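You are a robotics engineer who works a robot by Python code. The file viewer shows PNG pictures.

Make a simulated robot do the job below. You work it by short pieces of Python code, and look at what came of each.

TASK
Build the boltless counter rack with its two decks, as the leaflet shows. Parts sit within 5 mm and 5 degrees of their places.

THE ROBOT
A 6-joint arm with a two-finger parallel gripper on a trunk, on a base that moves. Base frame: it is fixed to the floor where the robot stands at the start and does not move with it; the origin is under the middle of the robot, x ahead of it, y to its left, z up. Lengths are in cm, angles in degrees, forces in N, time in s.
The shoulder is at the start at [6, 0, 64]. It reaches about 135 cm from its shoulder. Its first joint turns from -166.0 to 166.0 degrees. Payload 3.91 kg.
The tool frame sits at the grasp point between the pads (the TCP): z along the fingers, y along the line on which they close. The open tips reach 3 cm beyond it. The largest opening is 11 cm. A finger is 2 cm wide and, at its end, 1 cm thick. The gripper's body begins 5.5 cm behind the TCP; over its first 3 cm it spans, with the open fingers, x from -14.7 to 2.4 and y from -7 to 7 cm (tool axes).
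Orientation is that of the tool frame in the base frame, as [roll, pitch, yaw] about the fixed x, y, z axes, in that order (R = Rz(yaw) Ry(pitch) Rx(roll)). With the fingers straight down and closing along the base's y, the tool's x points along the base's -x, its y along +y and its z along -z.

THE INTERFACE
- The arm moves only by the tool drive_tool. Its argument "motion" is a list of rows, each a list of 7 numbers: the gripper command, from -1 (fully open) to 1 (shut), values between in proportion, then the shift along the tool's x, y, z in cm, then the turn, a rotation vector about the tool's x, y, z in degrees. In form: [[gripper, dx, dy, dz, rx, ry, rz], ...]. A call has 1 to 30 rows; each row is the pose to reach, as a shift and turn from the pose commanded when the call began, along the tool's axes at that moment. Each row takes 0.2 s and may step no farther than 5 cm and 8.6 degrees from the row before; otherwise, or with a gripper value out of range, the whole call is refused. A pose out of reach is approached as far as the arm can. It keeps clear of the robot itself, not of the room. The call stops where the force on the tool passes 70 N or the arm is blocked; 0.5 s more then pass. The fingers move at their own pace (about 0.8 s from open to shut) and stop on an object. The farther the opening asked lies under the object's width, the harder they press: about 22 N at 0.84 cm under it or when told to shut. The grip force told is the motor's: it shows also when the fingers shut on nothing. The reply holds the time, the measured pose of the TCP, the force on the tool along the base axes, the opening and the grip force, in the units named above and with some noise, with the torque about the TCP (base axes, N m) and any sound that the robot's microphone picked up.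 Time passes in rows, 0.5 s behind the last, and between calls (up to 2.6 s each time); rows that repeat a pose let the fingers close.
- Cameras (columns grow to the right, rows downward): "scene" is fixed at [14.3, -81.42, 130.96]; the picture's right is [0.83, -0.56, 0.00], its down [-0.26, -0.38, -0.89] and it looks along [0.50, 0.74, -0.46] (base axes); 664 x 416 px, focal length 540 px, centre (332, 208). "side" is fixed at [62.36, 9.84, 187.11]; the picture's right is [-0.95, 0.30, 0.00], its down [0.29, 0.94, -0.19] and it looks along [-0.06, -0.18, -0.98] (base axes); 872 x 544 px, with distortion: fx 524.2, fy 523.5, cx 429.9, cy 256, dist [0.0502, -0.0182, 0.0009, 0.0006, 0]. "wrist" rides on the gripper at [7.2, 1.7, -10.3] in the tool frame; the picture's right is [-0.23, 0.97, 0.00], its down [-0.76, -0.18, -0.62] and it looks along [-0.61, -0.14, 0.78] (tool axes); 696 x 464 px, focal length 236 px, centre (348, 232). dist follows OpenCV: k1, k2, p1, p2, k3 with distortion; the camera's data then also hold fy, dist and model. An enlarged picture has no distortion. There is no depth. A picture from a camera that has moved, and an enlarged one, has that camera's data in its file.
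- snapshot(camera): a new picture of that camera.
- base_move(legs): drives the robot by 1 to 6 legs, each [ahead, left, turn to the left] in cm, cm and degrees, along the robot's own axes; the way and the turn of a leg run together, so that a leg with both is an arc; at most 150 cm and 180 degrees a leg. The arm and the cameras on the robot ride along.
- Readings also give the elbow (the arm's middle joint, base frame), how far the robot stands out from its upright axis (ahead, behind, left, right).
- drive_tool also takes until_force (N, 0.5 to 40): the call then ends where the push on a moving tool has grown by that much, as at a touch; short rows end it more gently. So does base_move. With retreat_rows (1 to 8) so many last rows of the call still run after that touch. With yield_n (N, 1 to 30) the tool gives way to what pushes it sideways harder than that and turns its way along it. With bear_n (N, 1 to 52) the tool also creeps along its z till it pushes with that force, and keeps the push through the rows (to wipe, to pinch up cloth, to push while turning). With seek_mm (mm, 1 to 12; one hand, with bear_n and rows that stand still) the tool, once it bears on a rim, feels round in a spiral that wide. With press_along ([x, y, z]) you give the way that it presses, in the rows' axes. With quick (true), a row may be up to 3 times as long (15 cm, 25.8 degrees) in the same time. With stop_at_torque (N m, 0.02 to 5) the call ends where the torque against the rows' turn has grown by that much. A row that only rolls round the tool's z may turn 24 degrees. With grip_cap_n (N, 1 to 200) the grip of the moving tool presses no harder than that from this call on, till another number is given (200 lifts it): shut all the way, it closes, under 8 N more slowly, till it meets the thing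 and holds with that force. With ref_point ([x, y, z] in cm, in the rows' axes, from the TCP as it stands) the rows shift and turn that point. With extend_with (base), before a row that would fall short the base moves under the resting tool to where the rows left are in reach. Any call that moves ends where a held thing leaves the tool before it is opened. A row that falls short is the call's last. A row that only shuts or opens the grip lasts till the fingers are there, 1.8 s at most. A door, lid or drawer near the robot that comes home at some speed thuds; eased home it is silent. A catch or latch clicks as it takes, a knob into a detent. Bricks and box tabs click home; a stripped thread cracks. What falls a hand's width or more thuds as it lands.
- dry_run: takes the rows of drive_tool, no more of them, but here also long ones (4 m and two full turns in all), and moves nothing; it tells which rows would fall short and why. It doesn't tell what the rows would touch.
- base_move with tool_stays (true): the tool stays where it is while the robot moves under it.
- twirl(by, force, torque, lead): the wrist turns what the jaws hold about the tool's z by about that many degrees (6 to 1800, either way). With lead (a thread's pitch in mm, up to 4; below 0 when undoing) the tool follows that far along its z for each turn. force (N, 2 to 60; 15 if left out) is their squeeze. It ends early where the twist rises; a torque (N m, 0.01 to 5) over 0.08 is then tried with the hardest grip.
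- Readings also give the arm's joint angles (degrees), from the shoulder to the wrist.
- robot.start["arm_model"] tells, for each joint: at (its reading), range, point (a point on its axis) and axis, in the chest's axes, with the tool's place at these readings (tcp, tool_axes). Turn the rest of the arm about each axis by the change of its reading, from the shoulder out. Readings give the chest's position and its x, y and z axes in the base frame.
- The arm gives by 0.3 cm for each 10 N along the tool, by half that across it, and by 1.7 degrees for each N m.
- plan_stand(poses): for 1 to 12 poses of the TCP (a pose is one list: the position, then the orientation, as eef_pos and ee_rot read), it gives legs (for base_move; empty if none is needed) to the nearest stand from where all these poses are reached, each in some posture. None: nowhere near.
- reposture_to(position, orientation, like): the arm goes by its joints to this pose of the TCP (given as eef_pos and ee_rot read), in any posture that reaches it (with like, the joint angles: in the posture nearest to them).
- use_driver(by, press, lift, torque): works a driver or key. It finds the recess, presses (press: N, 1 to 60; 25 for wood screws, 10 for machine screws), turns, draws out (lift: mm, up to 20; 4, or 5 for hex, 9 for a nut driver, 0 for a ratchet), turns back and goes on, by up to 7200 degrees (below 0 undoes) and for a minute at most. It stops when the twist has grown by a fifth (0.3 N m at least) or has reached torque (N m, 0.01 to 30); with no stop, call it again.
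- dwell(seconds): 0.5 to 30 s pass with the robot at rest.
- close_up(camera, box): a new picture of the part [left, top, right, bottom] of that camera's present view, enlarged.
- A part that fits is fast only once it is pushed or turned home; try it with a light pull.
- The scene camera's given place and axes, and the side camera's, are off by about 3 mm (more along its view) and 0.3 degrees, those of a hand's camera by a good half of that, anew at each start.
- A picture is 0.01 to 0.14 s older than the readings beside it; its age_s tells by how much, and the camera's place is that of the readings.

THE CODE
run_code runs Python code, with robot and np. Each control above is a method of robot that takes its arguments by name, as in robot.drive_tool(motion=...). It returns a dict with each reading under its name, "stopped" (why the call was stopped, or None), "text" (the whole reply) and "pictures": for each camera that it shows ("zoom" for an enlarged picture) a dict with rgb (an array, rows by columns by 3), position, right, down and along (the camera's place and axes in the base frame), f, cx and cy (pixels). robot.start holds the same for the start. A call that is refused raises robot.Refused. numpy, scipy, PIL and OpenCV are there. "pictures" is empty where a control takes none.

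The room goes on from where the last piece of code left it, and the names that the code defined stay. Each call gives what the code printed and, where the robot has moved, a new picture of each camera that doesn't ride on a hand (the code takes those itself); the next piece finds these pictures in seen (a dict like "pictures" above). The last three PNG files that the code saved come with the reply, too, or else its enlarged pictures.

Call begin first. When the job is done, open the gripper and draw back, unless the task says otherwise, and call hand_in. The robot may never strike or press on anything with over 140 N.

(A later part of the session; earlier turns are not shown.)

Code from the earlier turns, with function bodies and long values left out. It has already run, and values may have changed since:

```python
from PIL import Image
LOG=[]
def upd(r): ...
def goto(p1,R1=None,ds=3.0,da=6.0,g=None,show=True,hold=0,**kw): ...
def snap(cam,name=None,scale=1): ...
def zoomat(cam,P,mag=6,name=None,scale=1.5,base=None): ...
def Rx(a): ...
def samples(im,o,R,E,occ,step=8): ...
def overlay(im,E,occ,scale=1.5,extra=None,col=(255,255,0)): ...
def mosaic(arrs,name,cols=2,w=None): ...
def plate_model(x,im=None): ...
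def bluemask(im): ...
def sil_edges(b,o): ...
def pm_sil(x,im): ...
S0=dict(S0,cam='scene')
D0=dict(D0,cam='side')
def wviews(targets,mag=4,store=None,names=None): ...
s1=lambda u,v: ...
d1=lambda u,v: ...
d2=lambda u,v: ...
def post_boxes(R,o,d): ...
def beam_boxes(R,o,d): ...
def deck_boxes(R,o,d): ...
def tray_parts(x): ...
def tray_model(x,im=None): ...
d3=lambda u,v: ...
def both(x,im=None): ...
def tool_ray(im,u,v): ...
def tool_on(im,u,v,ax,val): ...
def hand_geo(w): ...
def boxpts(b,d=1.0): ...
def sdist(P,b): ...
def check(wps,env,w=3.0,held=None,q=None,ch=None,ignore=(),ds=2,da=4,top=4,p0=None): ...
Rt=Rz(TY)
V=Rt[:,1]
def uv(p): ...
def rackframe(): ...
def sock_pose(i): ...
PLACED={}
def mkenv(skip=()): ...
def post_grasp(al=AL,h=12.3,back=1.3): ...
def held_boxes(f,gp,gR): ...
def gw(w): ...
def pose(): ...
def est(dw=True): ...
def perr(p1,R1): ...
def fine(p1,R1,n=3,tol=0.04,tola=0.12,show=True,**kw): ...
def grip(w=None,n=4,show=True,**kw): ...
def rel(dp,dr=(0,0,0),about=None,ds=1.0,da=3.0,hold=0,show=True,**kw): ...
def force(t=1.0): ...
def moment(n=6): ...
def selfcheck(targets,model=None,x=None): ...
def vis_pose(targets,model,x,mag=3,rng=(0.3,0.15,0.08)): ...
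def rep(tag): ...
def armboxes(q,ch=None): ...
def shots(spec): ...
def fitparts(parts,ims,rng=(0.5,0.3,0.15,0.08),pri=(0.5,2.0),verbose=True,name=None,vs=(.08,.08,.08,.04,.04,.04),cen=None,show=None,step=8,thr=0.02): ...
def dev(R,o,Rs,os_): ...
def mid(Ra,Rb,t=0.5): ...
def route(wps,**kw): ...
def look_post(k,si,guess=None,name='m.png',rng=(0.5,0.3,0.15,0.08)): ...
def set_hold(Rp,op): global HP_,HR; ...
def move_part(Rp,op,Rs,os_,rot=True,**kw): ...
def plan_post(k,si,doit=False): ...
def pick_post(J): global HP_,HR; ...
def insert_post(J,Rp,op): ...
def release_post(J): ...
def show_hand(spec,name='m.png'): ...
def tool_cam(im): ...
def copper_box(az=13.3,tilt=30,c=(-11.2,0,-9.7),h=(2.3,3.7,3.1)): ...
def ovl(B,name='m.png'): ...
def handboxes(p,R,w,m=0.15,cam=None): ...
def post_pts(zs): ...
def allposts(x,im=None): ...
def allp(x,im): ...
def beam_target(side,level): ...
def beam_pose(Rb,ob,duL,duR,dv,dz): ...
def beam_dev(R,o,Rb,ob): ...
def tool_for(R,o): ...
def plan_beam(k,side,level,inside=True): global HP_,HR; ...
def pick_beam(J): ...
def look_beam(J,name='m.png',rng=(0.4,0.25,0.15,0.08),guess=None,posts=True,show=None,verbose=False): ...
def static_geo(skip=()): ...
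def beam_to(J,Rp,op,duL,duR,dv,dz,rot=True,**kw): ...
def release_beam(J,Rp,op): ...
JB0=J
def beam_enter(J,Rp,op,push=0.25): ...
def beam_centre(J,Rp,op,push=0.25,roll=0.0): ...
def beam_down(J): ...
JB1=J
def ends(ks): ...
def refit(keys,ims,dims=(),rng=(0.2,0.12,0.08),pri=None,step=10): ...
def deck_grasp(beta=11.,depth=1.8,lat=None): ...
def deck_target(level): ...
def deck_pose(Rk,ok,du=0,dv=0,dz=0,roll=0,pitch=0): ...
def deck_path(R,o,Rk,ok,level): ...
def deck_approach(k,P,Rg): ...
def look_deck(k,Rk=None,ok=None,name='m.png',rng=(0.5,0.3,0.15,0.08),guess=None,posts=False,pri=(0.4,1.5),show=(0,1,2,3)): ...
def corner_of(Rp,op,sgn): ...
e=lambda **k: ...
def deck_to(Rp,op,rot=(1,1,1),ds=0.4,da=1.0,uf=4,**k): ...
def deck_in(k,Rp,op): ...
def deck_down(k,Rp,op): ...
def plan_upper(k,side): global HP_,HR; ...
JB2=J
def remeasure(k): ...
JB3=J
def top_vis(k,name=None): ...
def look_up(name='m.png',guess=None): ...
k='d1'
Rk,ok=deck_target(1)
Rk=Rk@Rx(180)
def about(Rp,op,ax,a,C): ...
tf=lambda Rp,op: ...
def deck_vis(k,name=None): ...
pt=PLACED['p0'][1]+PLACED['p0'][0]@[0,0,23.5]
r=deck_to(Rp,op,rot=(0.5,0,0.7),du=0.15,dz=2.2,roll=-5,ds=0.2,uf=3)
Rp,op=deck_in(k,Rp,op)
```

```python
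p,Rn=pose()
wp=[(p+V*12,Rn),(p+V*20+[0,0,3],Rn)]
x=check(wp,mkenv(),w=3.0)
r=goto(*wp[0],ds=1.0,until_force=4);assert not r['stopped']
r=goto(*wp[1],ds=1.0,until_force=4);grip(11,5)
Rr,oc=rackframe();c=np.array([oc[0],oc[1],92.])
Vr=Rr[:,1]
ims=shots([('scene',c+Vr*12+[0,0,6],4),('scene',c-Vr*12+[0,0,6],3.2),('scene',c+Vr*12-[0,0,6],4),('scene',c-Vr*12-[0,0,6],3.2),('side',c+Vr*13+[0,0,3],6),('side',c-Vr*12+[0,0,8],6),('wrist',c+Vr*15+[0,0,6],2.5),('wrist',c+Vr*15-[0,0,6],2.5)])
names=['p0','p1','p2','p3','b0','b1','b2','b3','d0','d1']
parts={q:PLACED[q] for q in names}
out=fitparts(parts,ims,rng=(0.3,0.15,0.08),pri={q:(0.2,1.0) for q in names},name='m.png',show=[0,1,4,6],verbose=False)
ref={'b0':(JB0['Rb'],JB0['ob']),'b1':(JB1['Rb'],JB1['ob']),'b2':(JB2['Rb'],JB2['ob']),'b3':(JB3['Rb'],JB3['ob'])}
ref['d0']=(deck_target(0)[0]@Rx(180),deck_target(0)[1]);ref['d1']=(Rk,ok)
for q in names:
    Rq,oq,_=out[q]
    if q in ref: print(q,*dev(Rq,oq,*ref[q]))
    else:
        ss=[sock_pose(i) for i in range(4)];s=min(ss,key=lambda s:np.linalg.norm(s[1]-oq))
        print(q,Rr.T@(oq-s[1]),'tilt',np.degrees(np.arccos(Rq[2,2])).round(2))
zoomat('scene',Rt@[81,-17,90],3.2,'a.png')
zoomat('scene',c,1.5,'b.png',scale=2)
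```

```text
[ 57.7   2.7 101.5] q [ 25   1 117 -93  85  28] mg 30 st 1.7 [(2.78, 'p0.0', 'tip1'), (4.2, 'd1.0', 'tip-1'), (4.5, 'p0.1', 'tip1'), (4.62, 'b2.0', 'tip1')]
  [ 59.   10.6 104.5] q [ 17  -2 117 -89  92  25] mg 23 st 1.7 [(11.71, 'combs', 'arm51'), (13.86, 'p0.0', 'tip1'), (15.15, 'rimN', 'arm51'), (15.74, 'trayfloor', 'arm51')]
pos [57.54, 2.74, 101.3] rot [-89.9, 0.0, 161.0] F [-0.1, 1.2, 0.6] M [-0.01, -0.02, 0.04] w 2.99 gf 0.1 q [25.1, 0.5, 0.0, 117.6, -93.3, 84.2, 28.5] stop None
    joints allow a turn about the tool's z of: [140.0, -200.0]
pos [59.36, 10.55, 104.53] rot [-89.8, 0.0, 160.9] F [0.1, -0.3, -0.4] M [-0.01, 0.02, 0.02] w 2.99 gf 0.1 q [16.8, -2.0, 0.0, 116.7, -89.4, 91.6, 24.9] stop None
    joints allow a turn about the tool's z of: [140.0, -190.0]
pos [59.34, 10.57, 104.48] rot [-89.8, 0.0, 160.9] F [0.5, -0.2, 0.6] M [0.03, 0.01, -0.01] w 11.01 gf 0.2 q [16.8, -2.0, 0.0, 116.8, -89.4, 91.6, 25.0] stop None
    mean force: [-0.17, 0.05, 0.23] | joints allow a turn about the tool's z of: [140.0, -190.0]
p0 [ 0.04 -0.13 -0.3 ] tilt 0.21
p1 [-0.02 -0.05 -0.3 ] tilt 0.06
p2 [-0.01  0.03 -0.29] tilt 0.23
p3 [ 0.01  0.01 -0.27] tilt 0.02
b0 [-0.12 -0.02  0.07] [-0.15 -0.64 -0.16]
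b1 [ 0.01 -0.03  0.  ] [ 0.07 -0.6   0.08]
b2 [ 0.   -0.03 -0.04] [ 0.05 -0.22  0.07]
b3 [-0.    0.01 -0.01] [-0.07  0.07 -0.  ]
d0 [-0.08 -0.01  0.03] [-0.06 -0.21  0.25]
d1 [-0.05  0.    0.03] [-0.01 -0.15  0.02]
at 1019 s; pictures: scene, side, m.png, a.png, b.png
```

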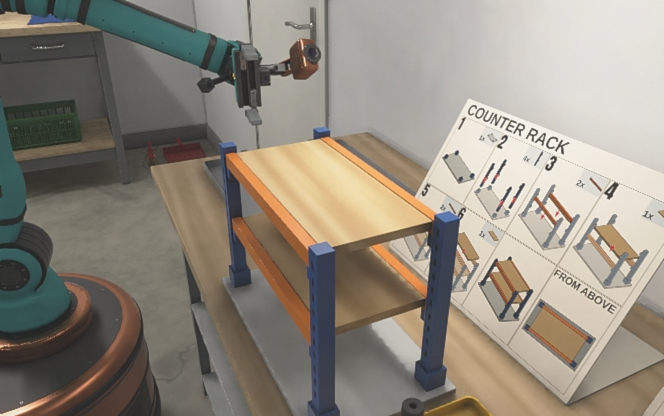

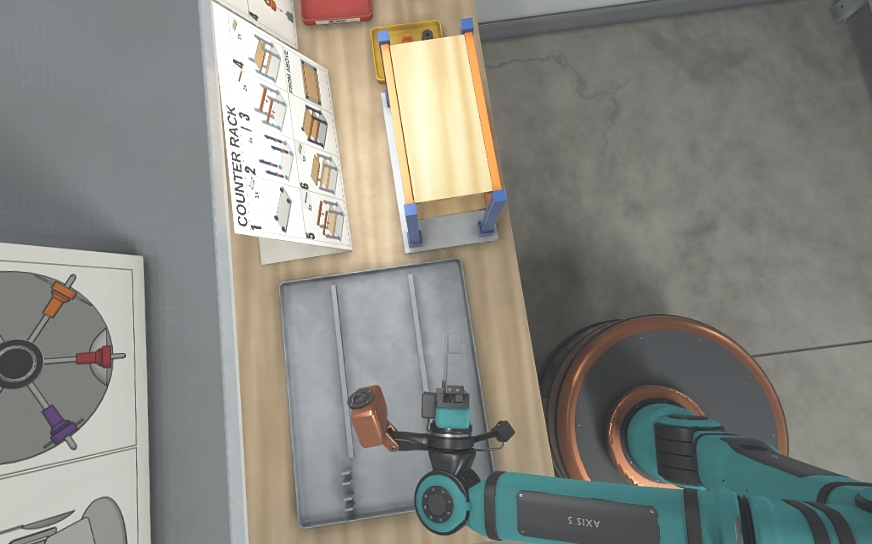

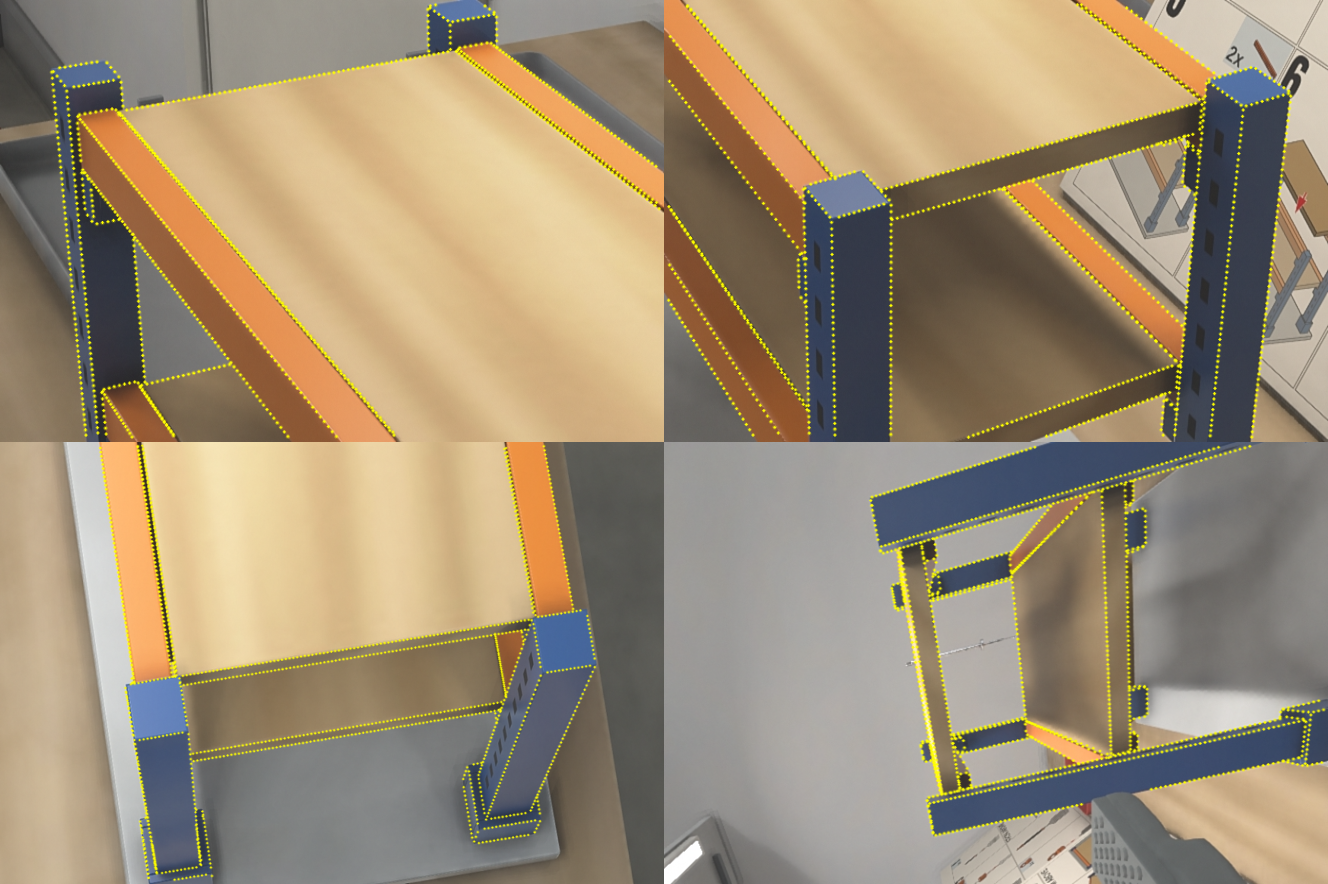

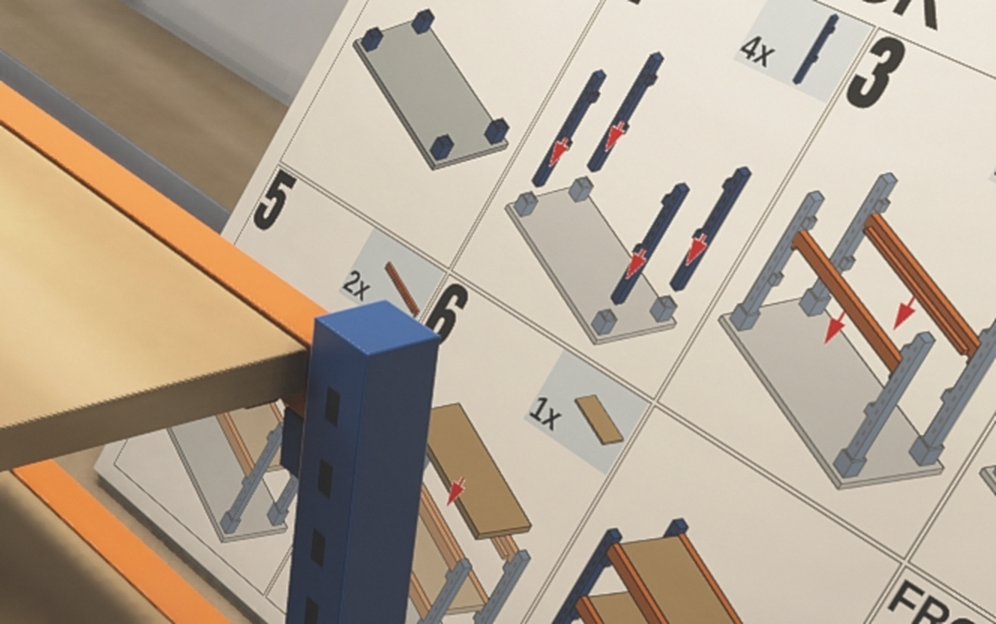

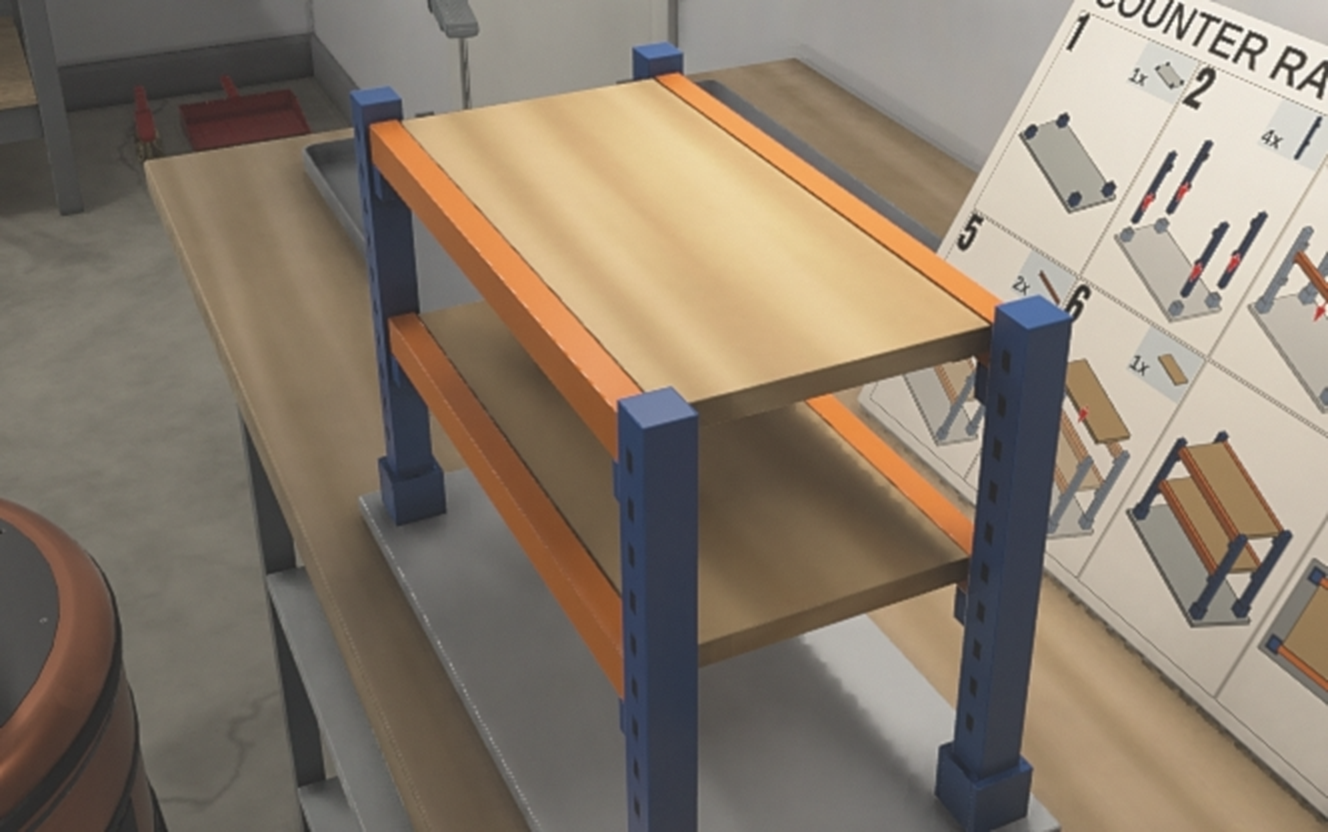

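```python
p,Rn=pose()
wp=[(p+V*6+[0,0,3],Rn)]
x=check(wp,mkenv(),w=11.0)
r=goto(*wp[0],ds=1.0,until_force=4)
upd(robot.dwell(seconds=3))
a=snap('scene');b=snap('side')
A=np.hstack([np.asarray(S0['rgb']),np.asarray(a['rgb'])]).astype(np.uint8);Image.fromarray(A).save('a.png')
B=np.hstack([np.asarray(D0['rgb'])[:,150:600],np.asarray(b['rgb'])[:,150:600]]).astype(np.uint8);Image.fromarray(B).resize((1350,816),Image.LANCZOS).save('b.png')
Rp,op=look_deck('d1',*e(),guess=PLACED['d1'][:2],name=None,rng=(0.3,0.15,0.08)) if False else (None,None)
import re
print([ (i,l[:200]) for i,l in enumerate([x if isinstance(x,str) else x.get('text','') for x in LOG]) if re.search('sound|thud|click|crack|bump|blocked|heard',l,re.I)][:10])
```

```text
[ 60.2  16.6 107.5] q [ 10  -3 115 -87  98  22] mg 17 st 1.8 [(14.59, 'combs', 'arm51'), (17.63, 'rimL', 'arm51'), (18.12, 'rimN', 'arm51'), (18.77, 'trayfloor', 'arm51')]
pos [60.11, 16.48, 107.44] rot [-89.9, 0.0, 160.9] F [-0.7, -0.5, 0.3] M [-0.04, 0.02, -0.01] w 11.01 gf 0.0 q [10.5, -3.5, 0.0, 115.1, -87.2, 97.4, 21.9] stop None
    joints allow a turn about the tool's z of: [150.0, -190.0]
[]
at 1025 s; pictures: scene, side, a.png, b.png
```

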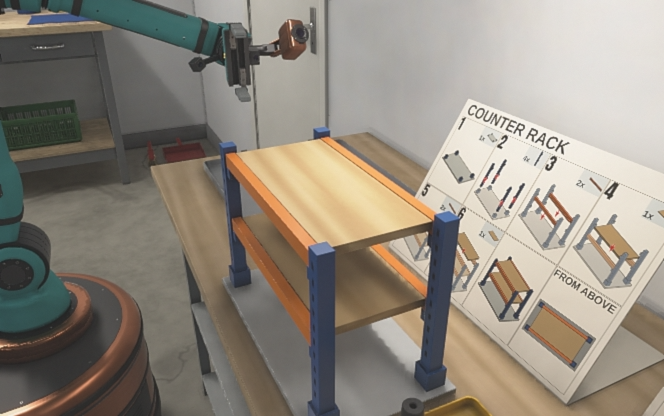

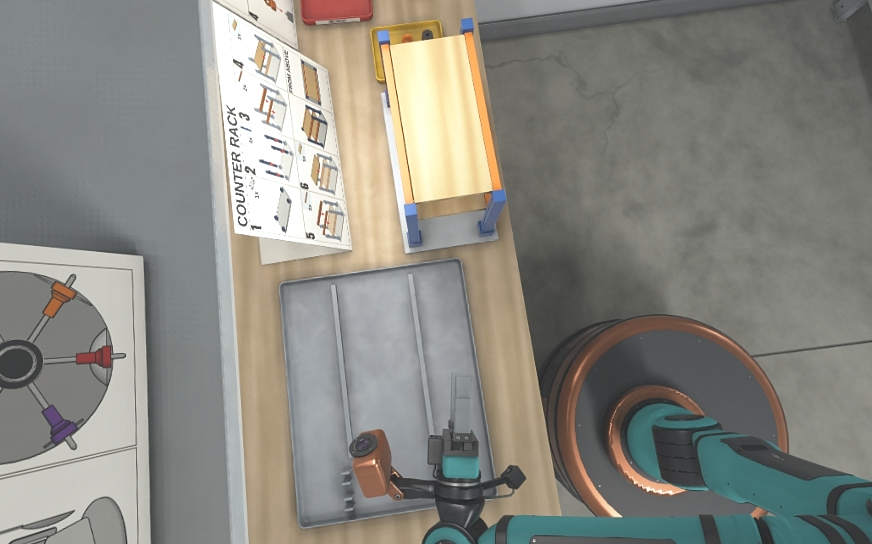

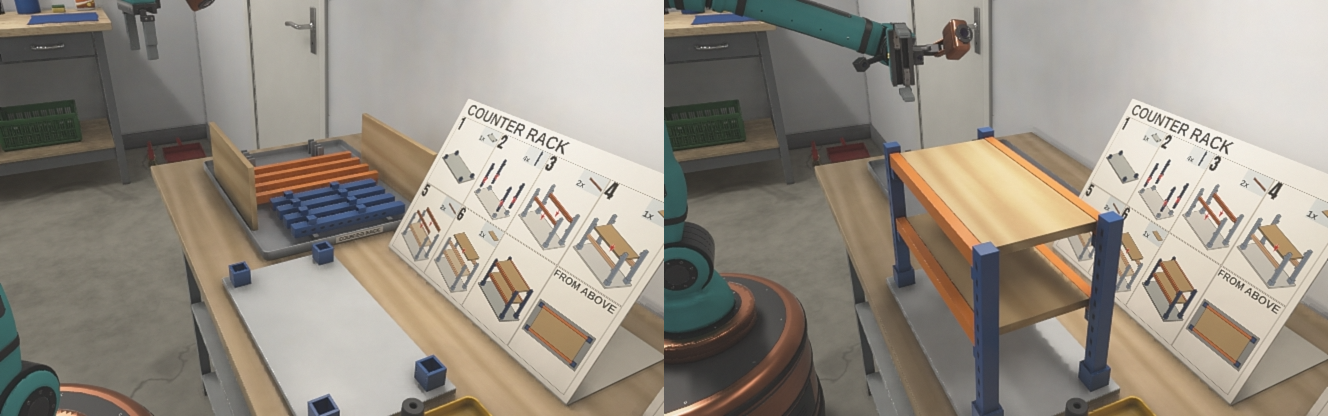

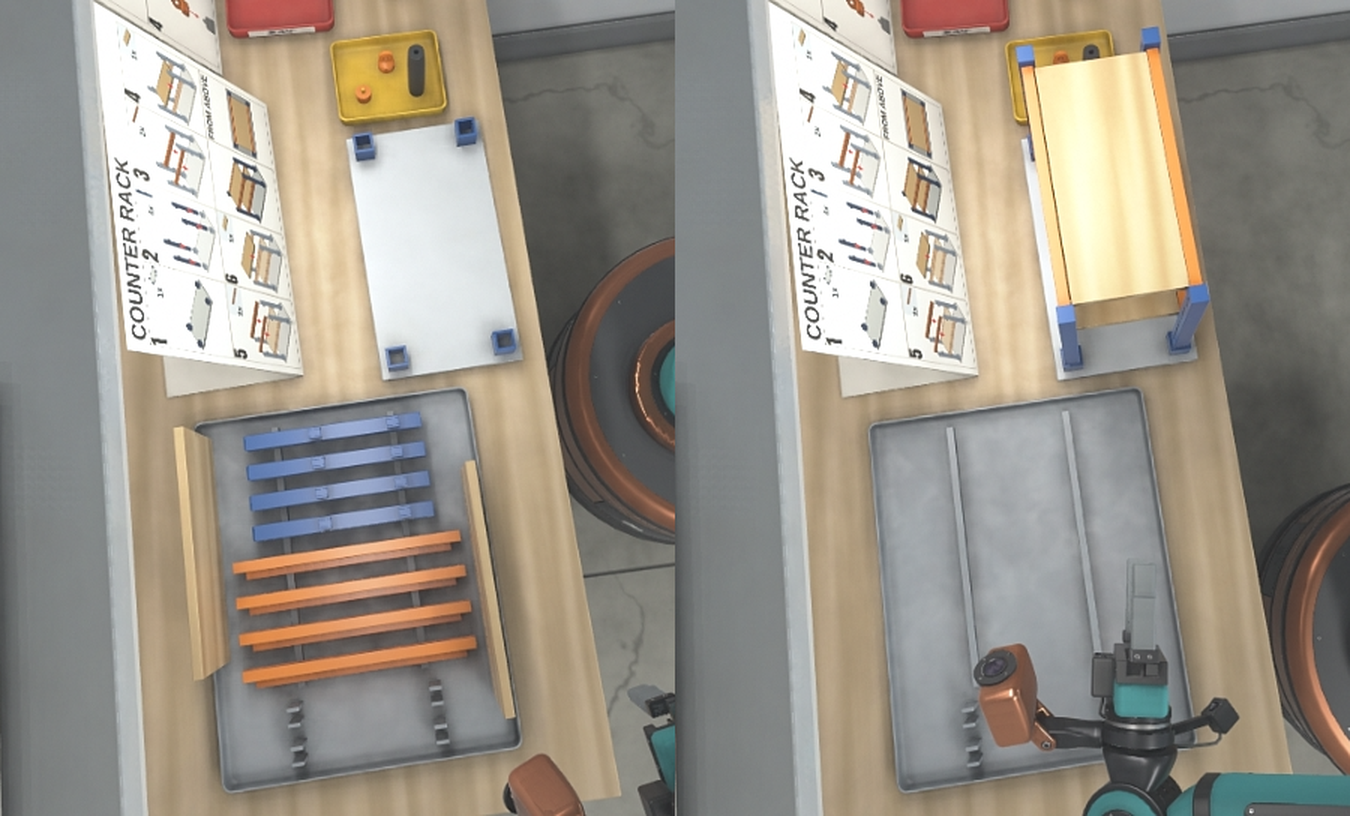

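Request:
hand_in()

```text
Handed in.
```

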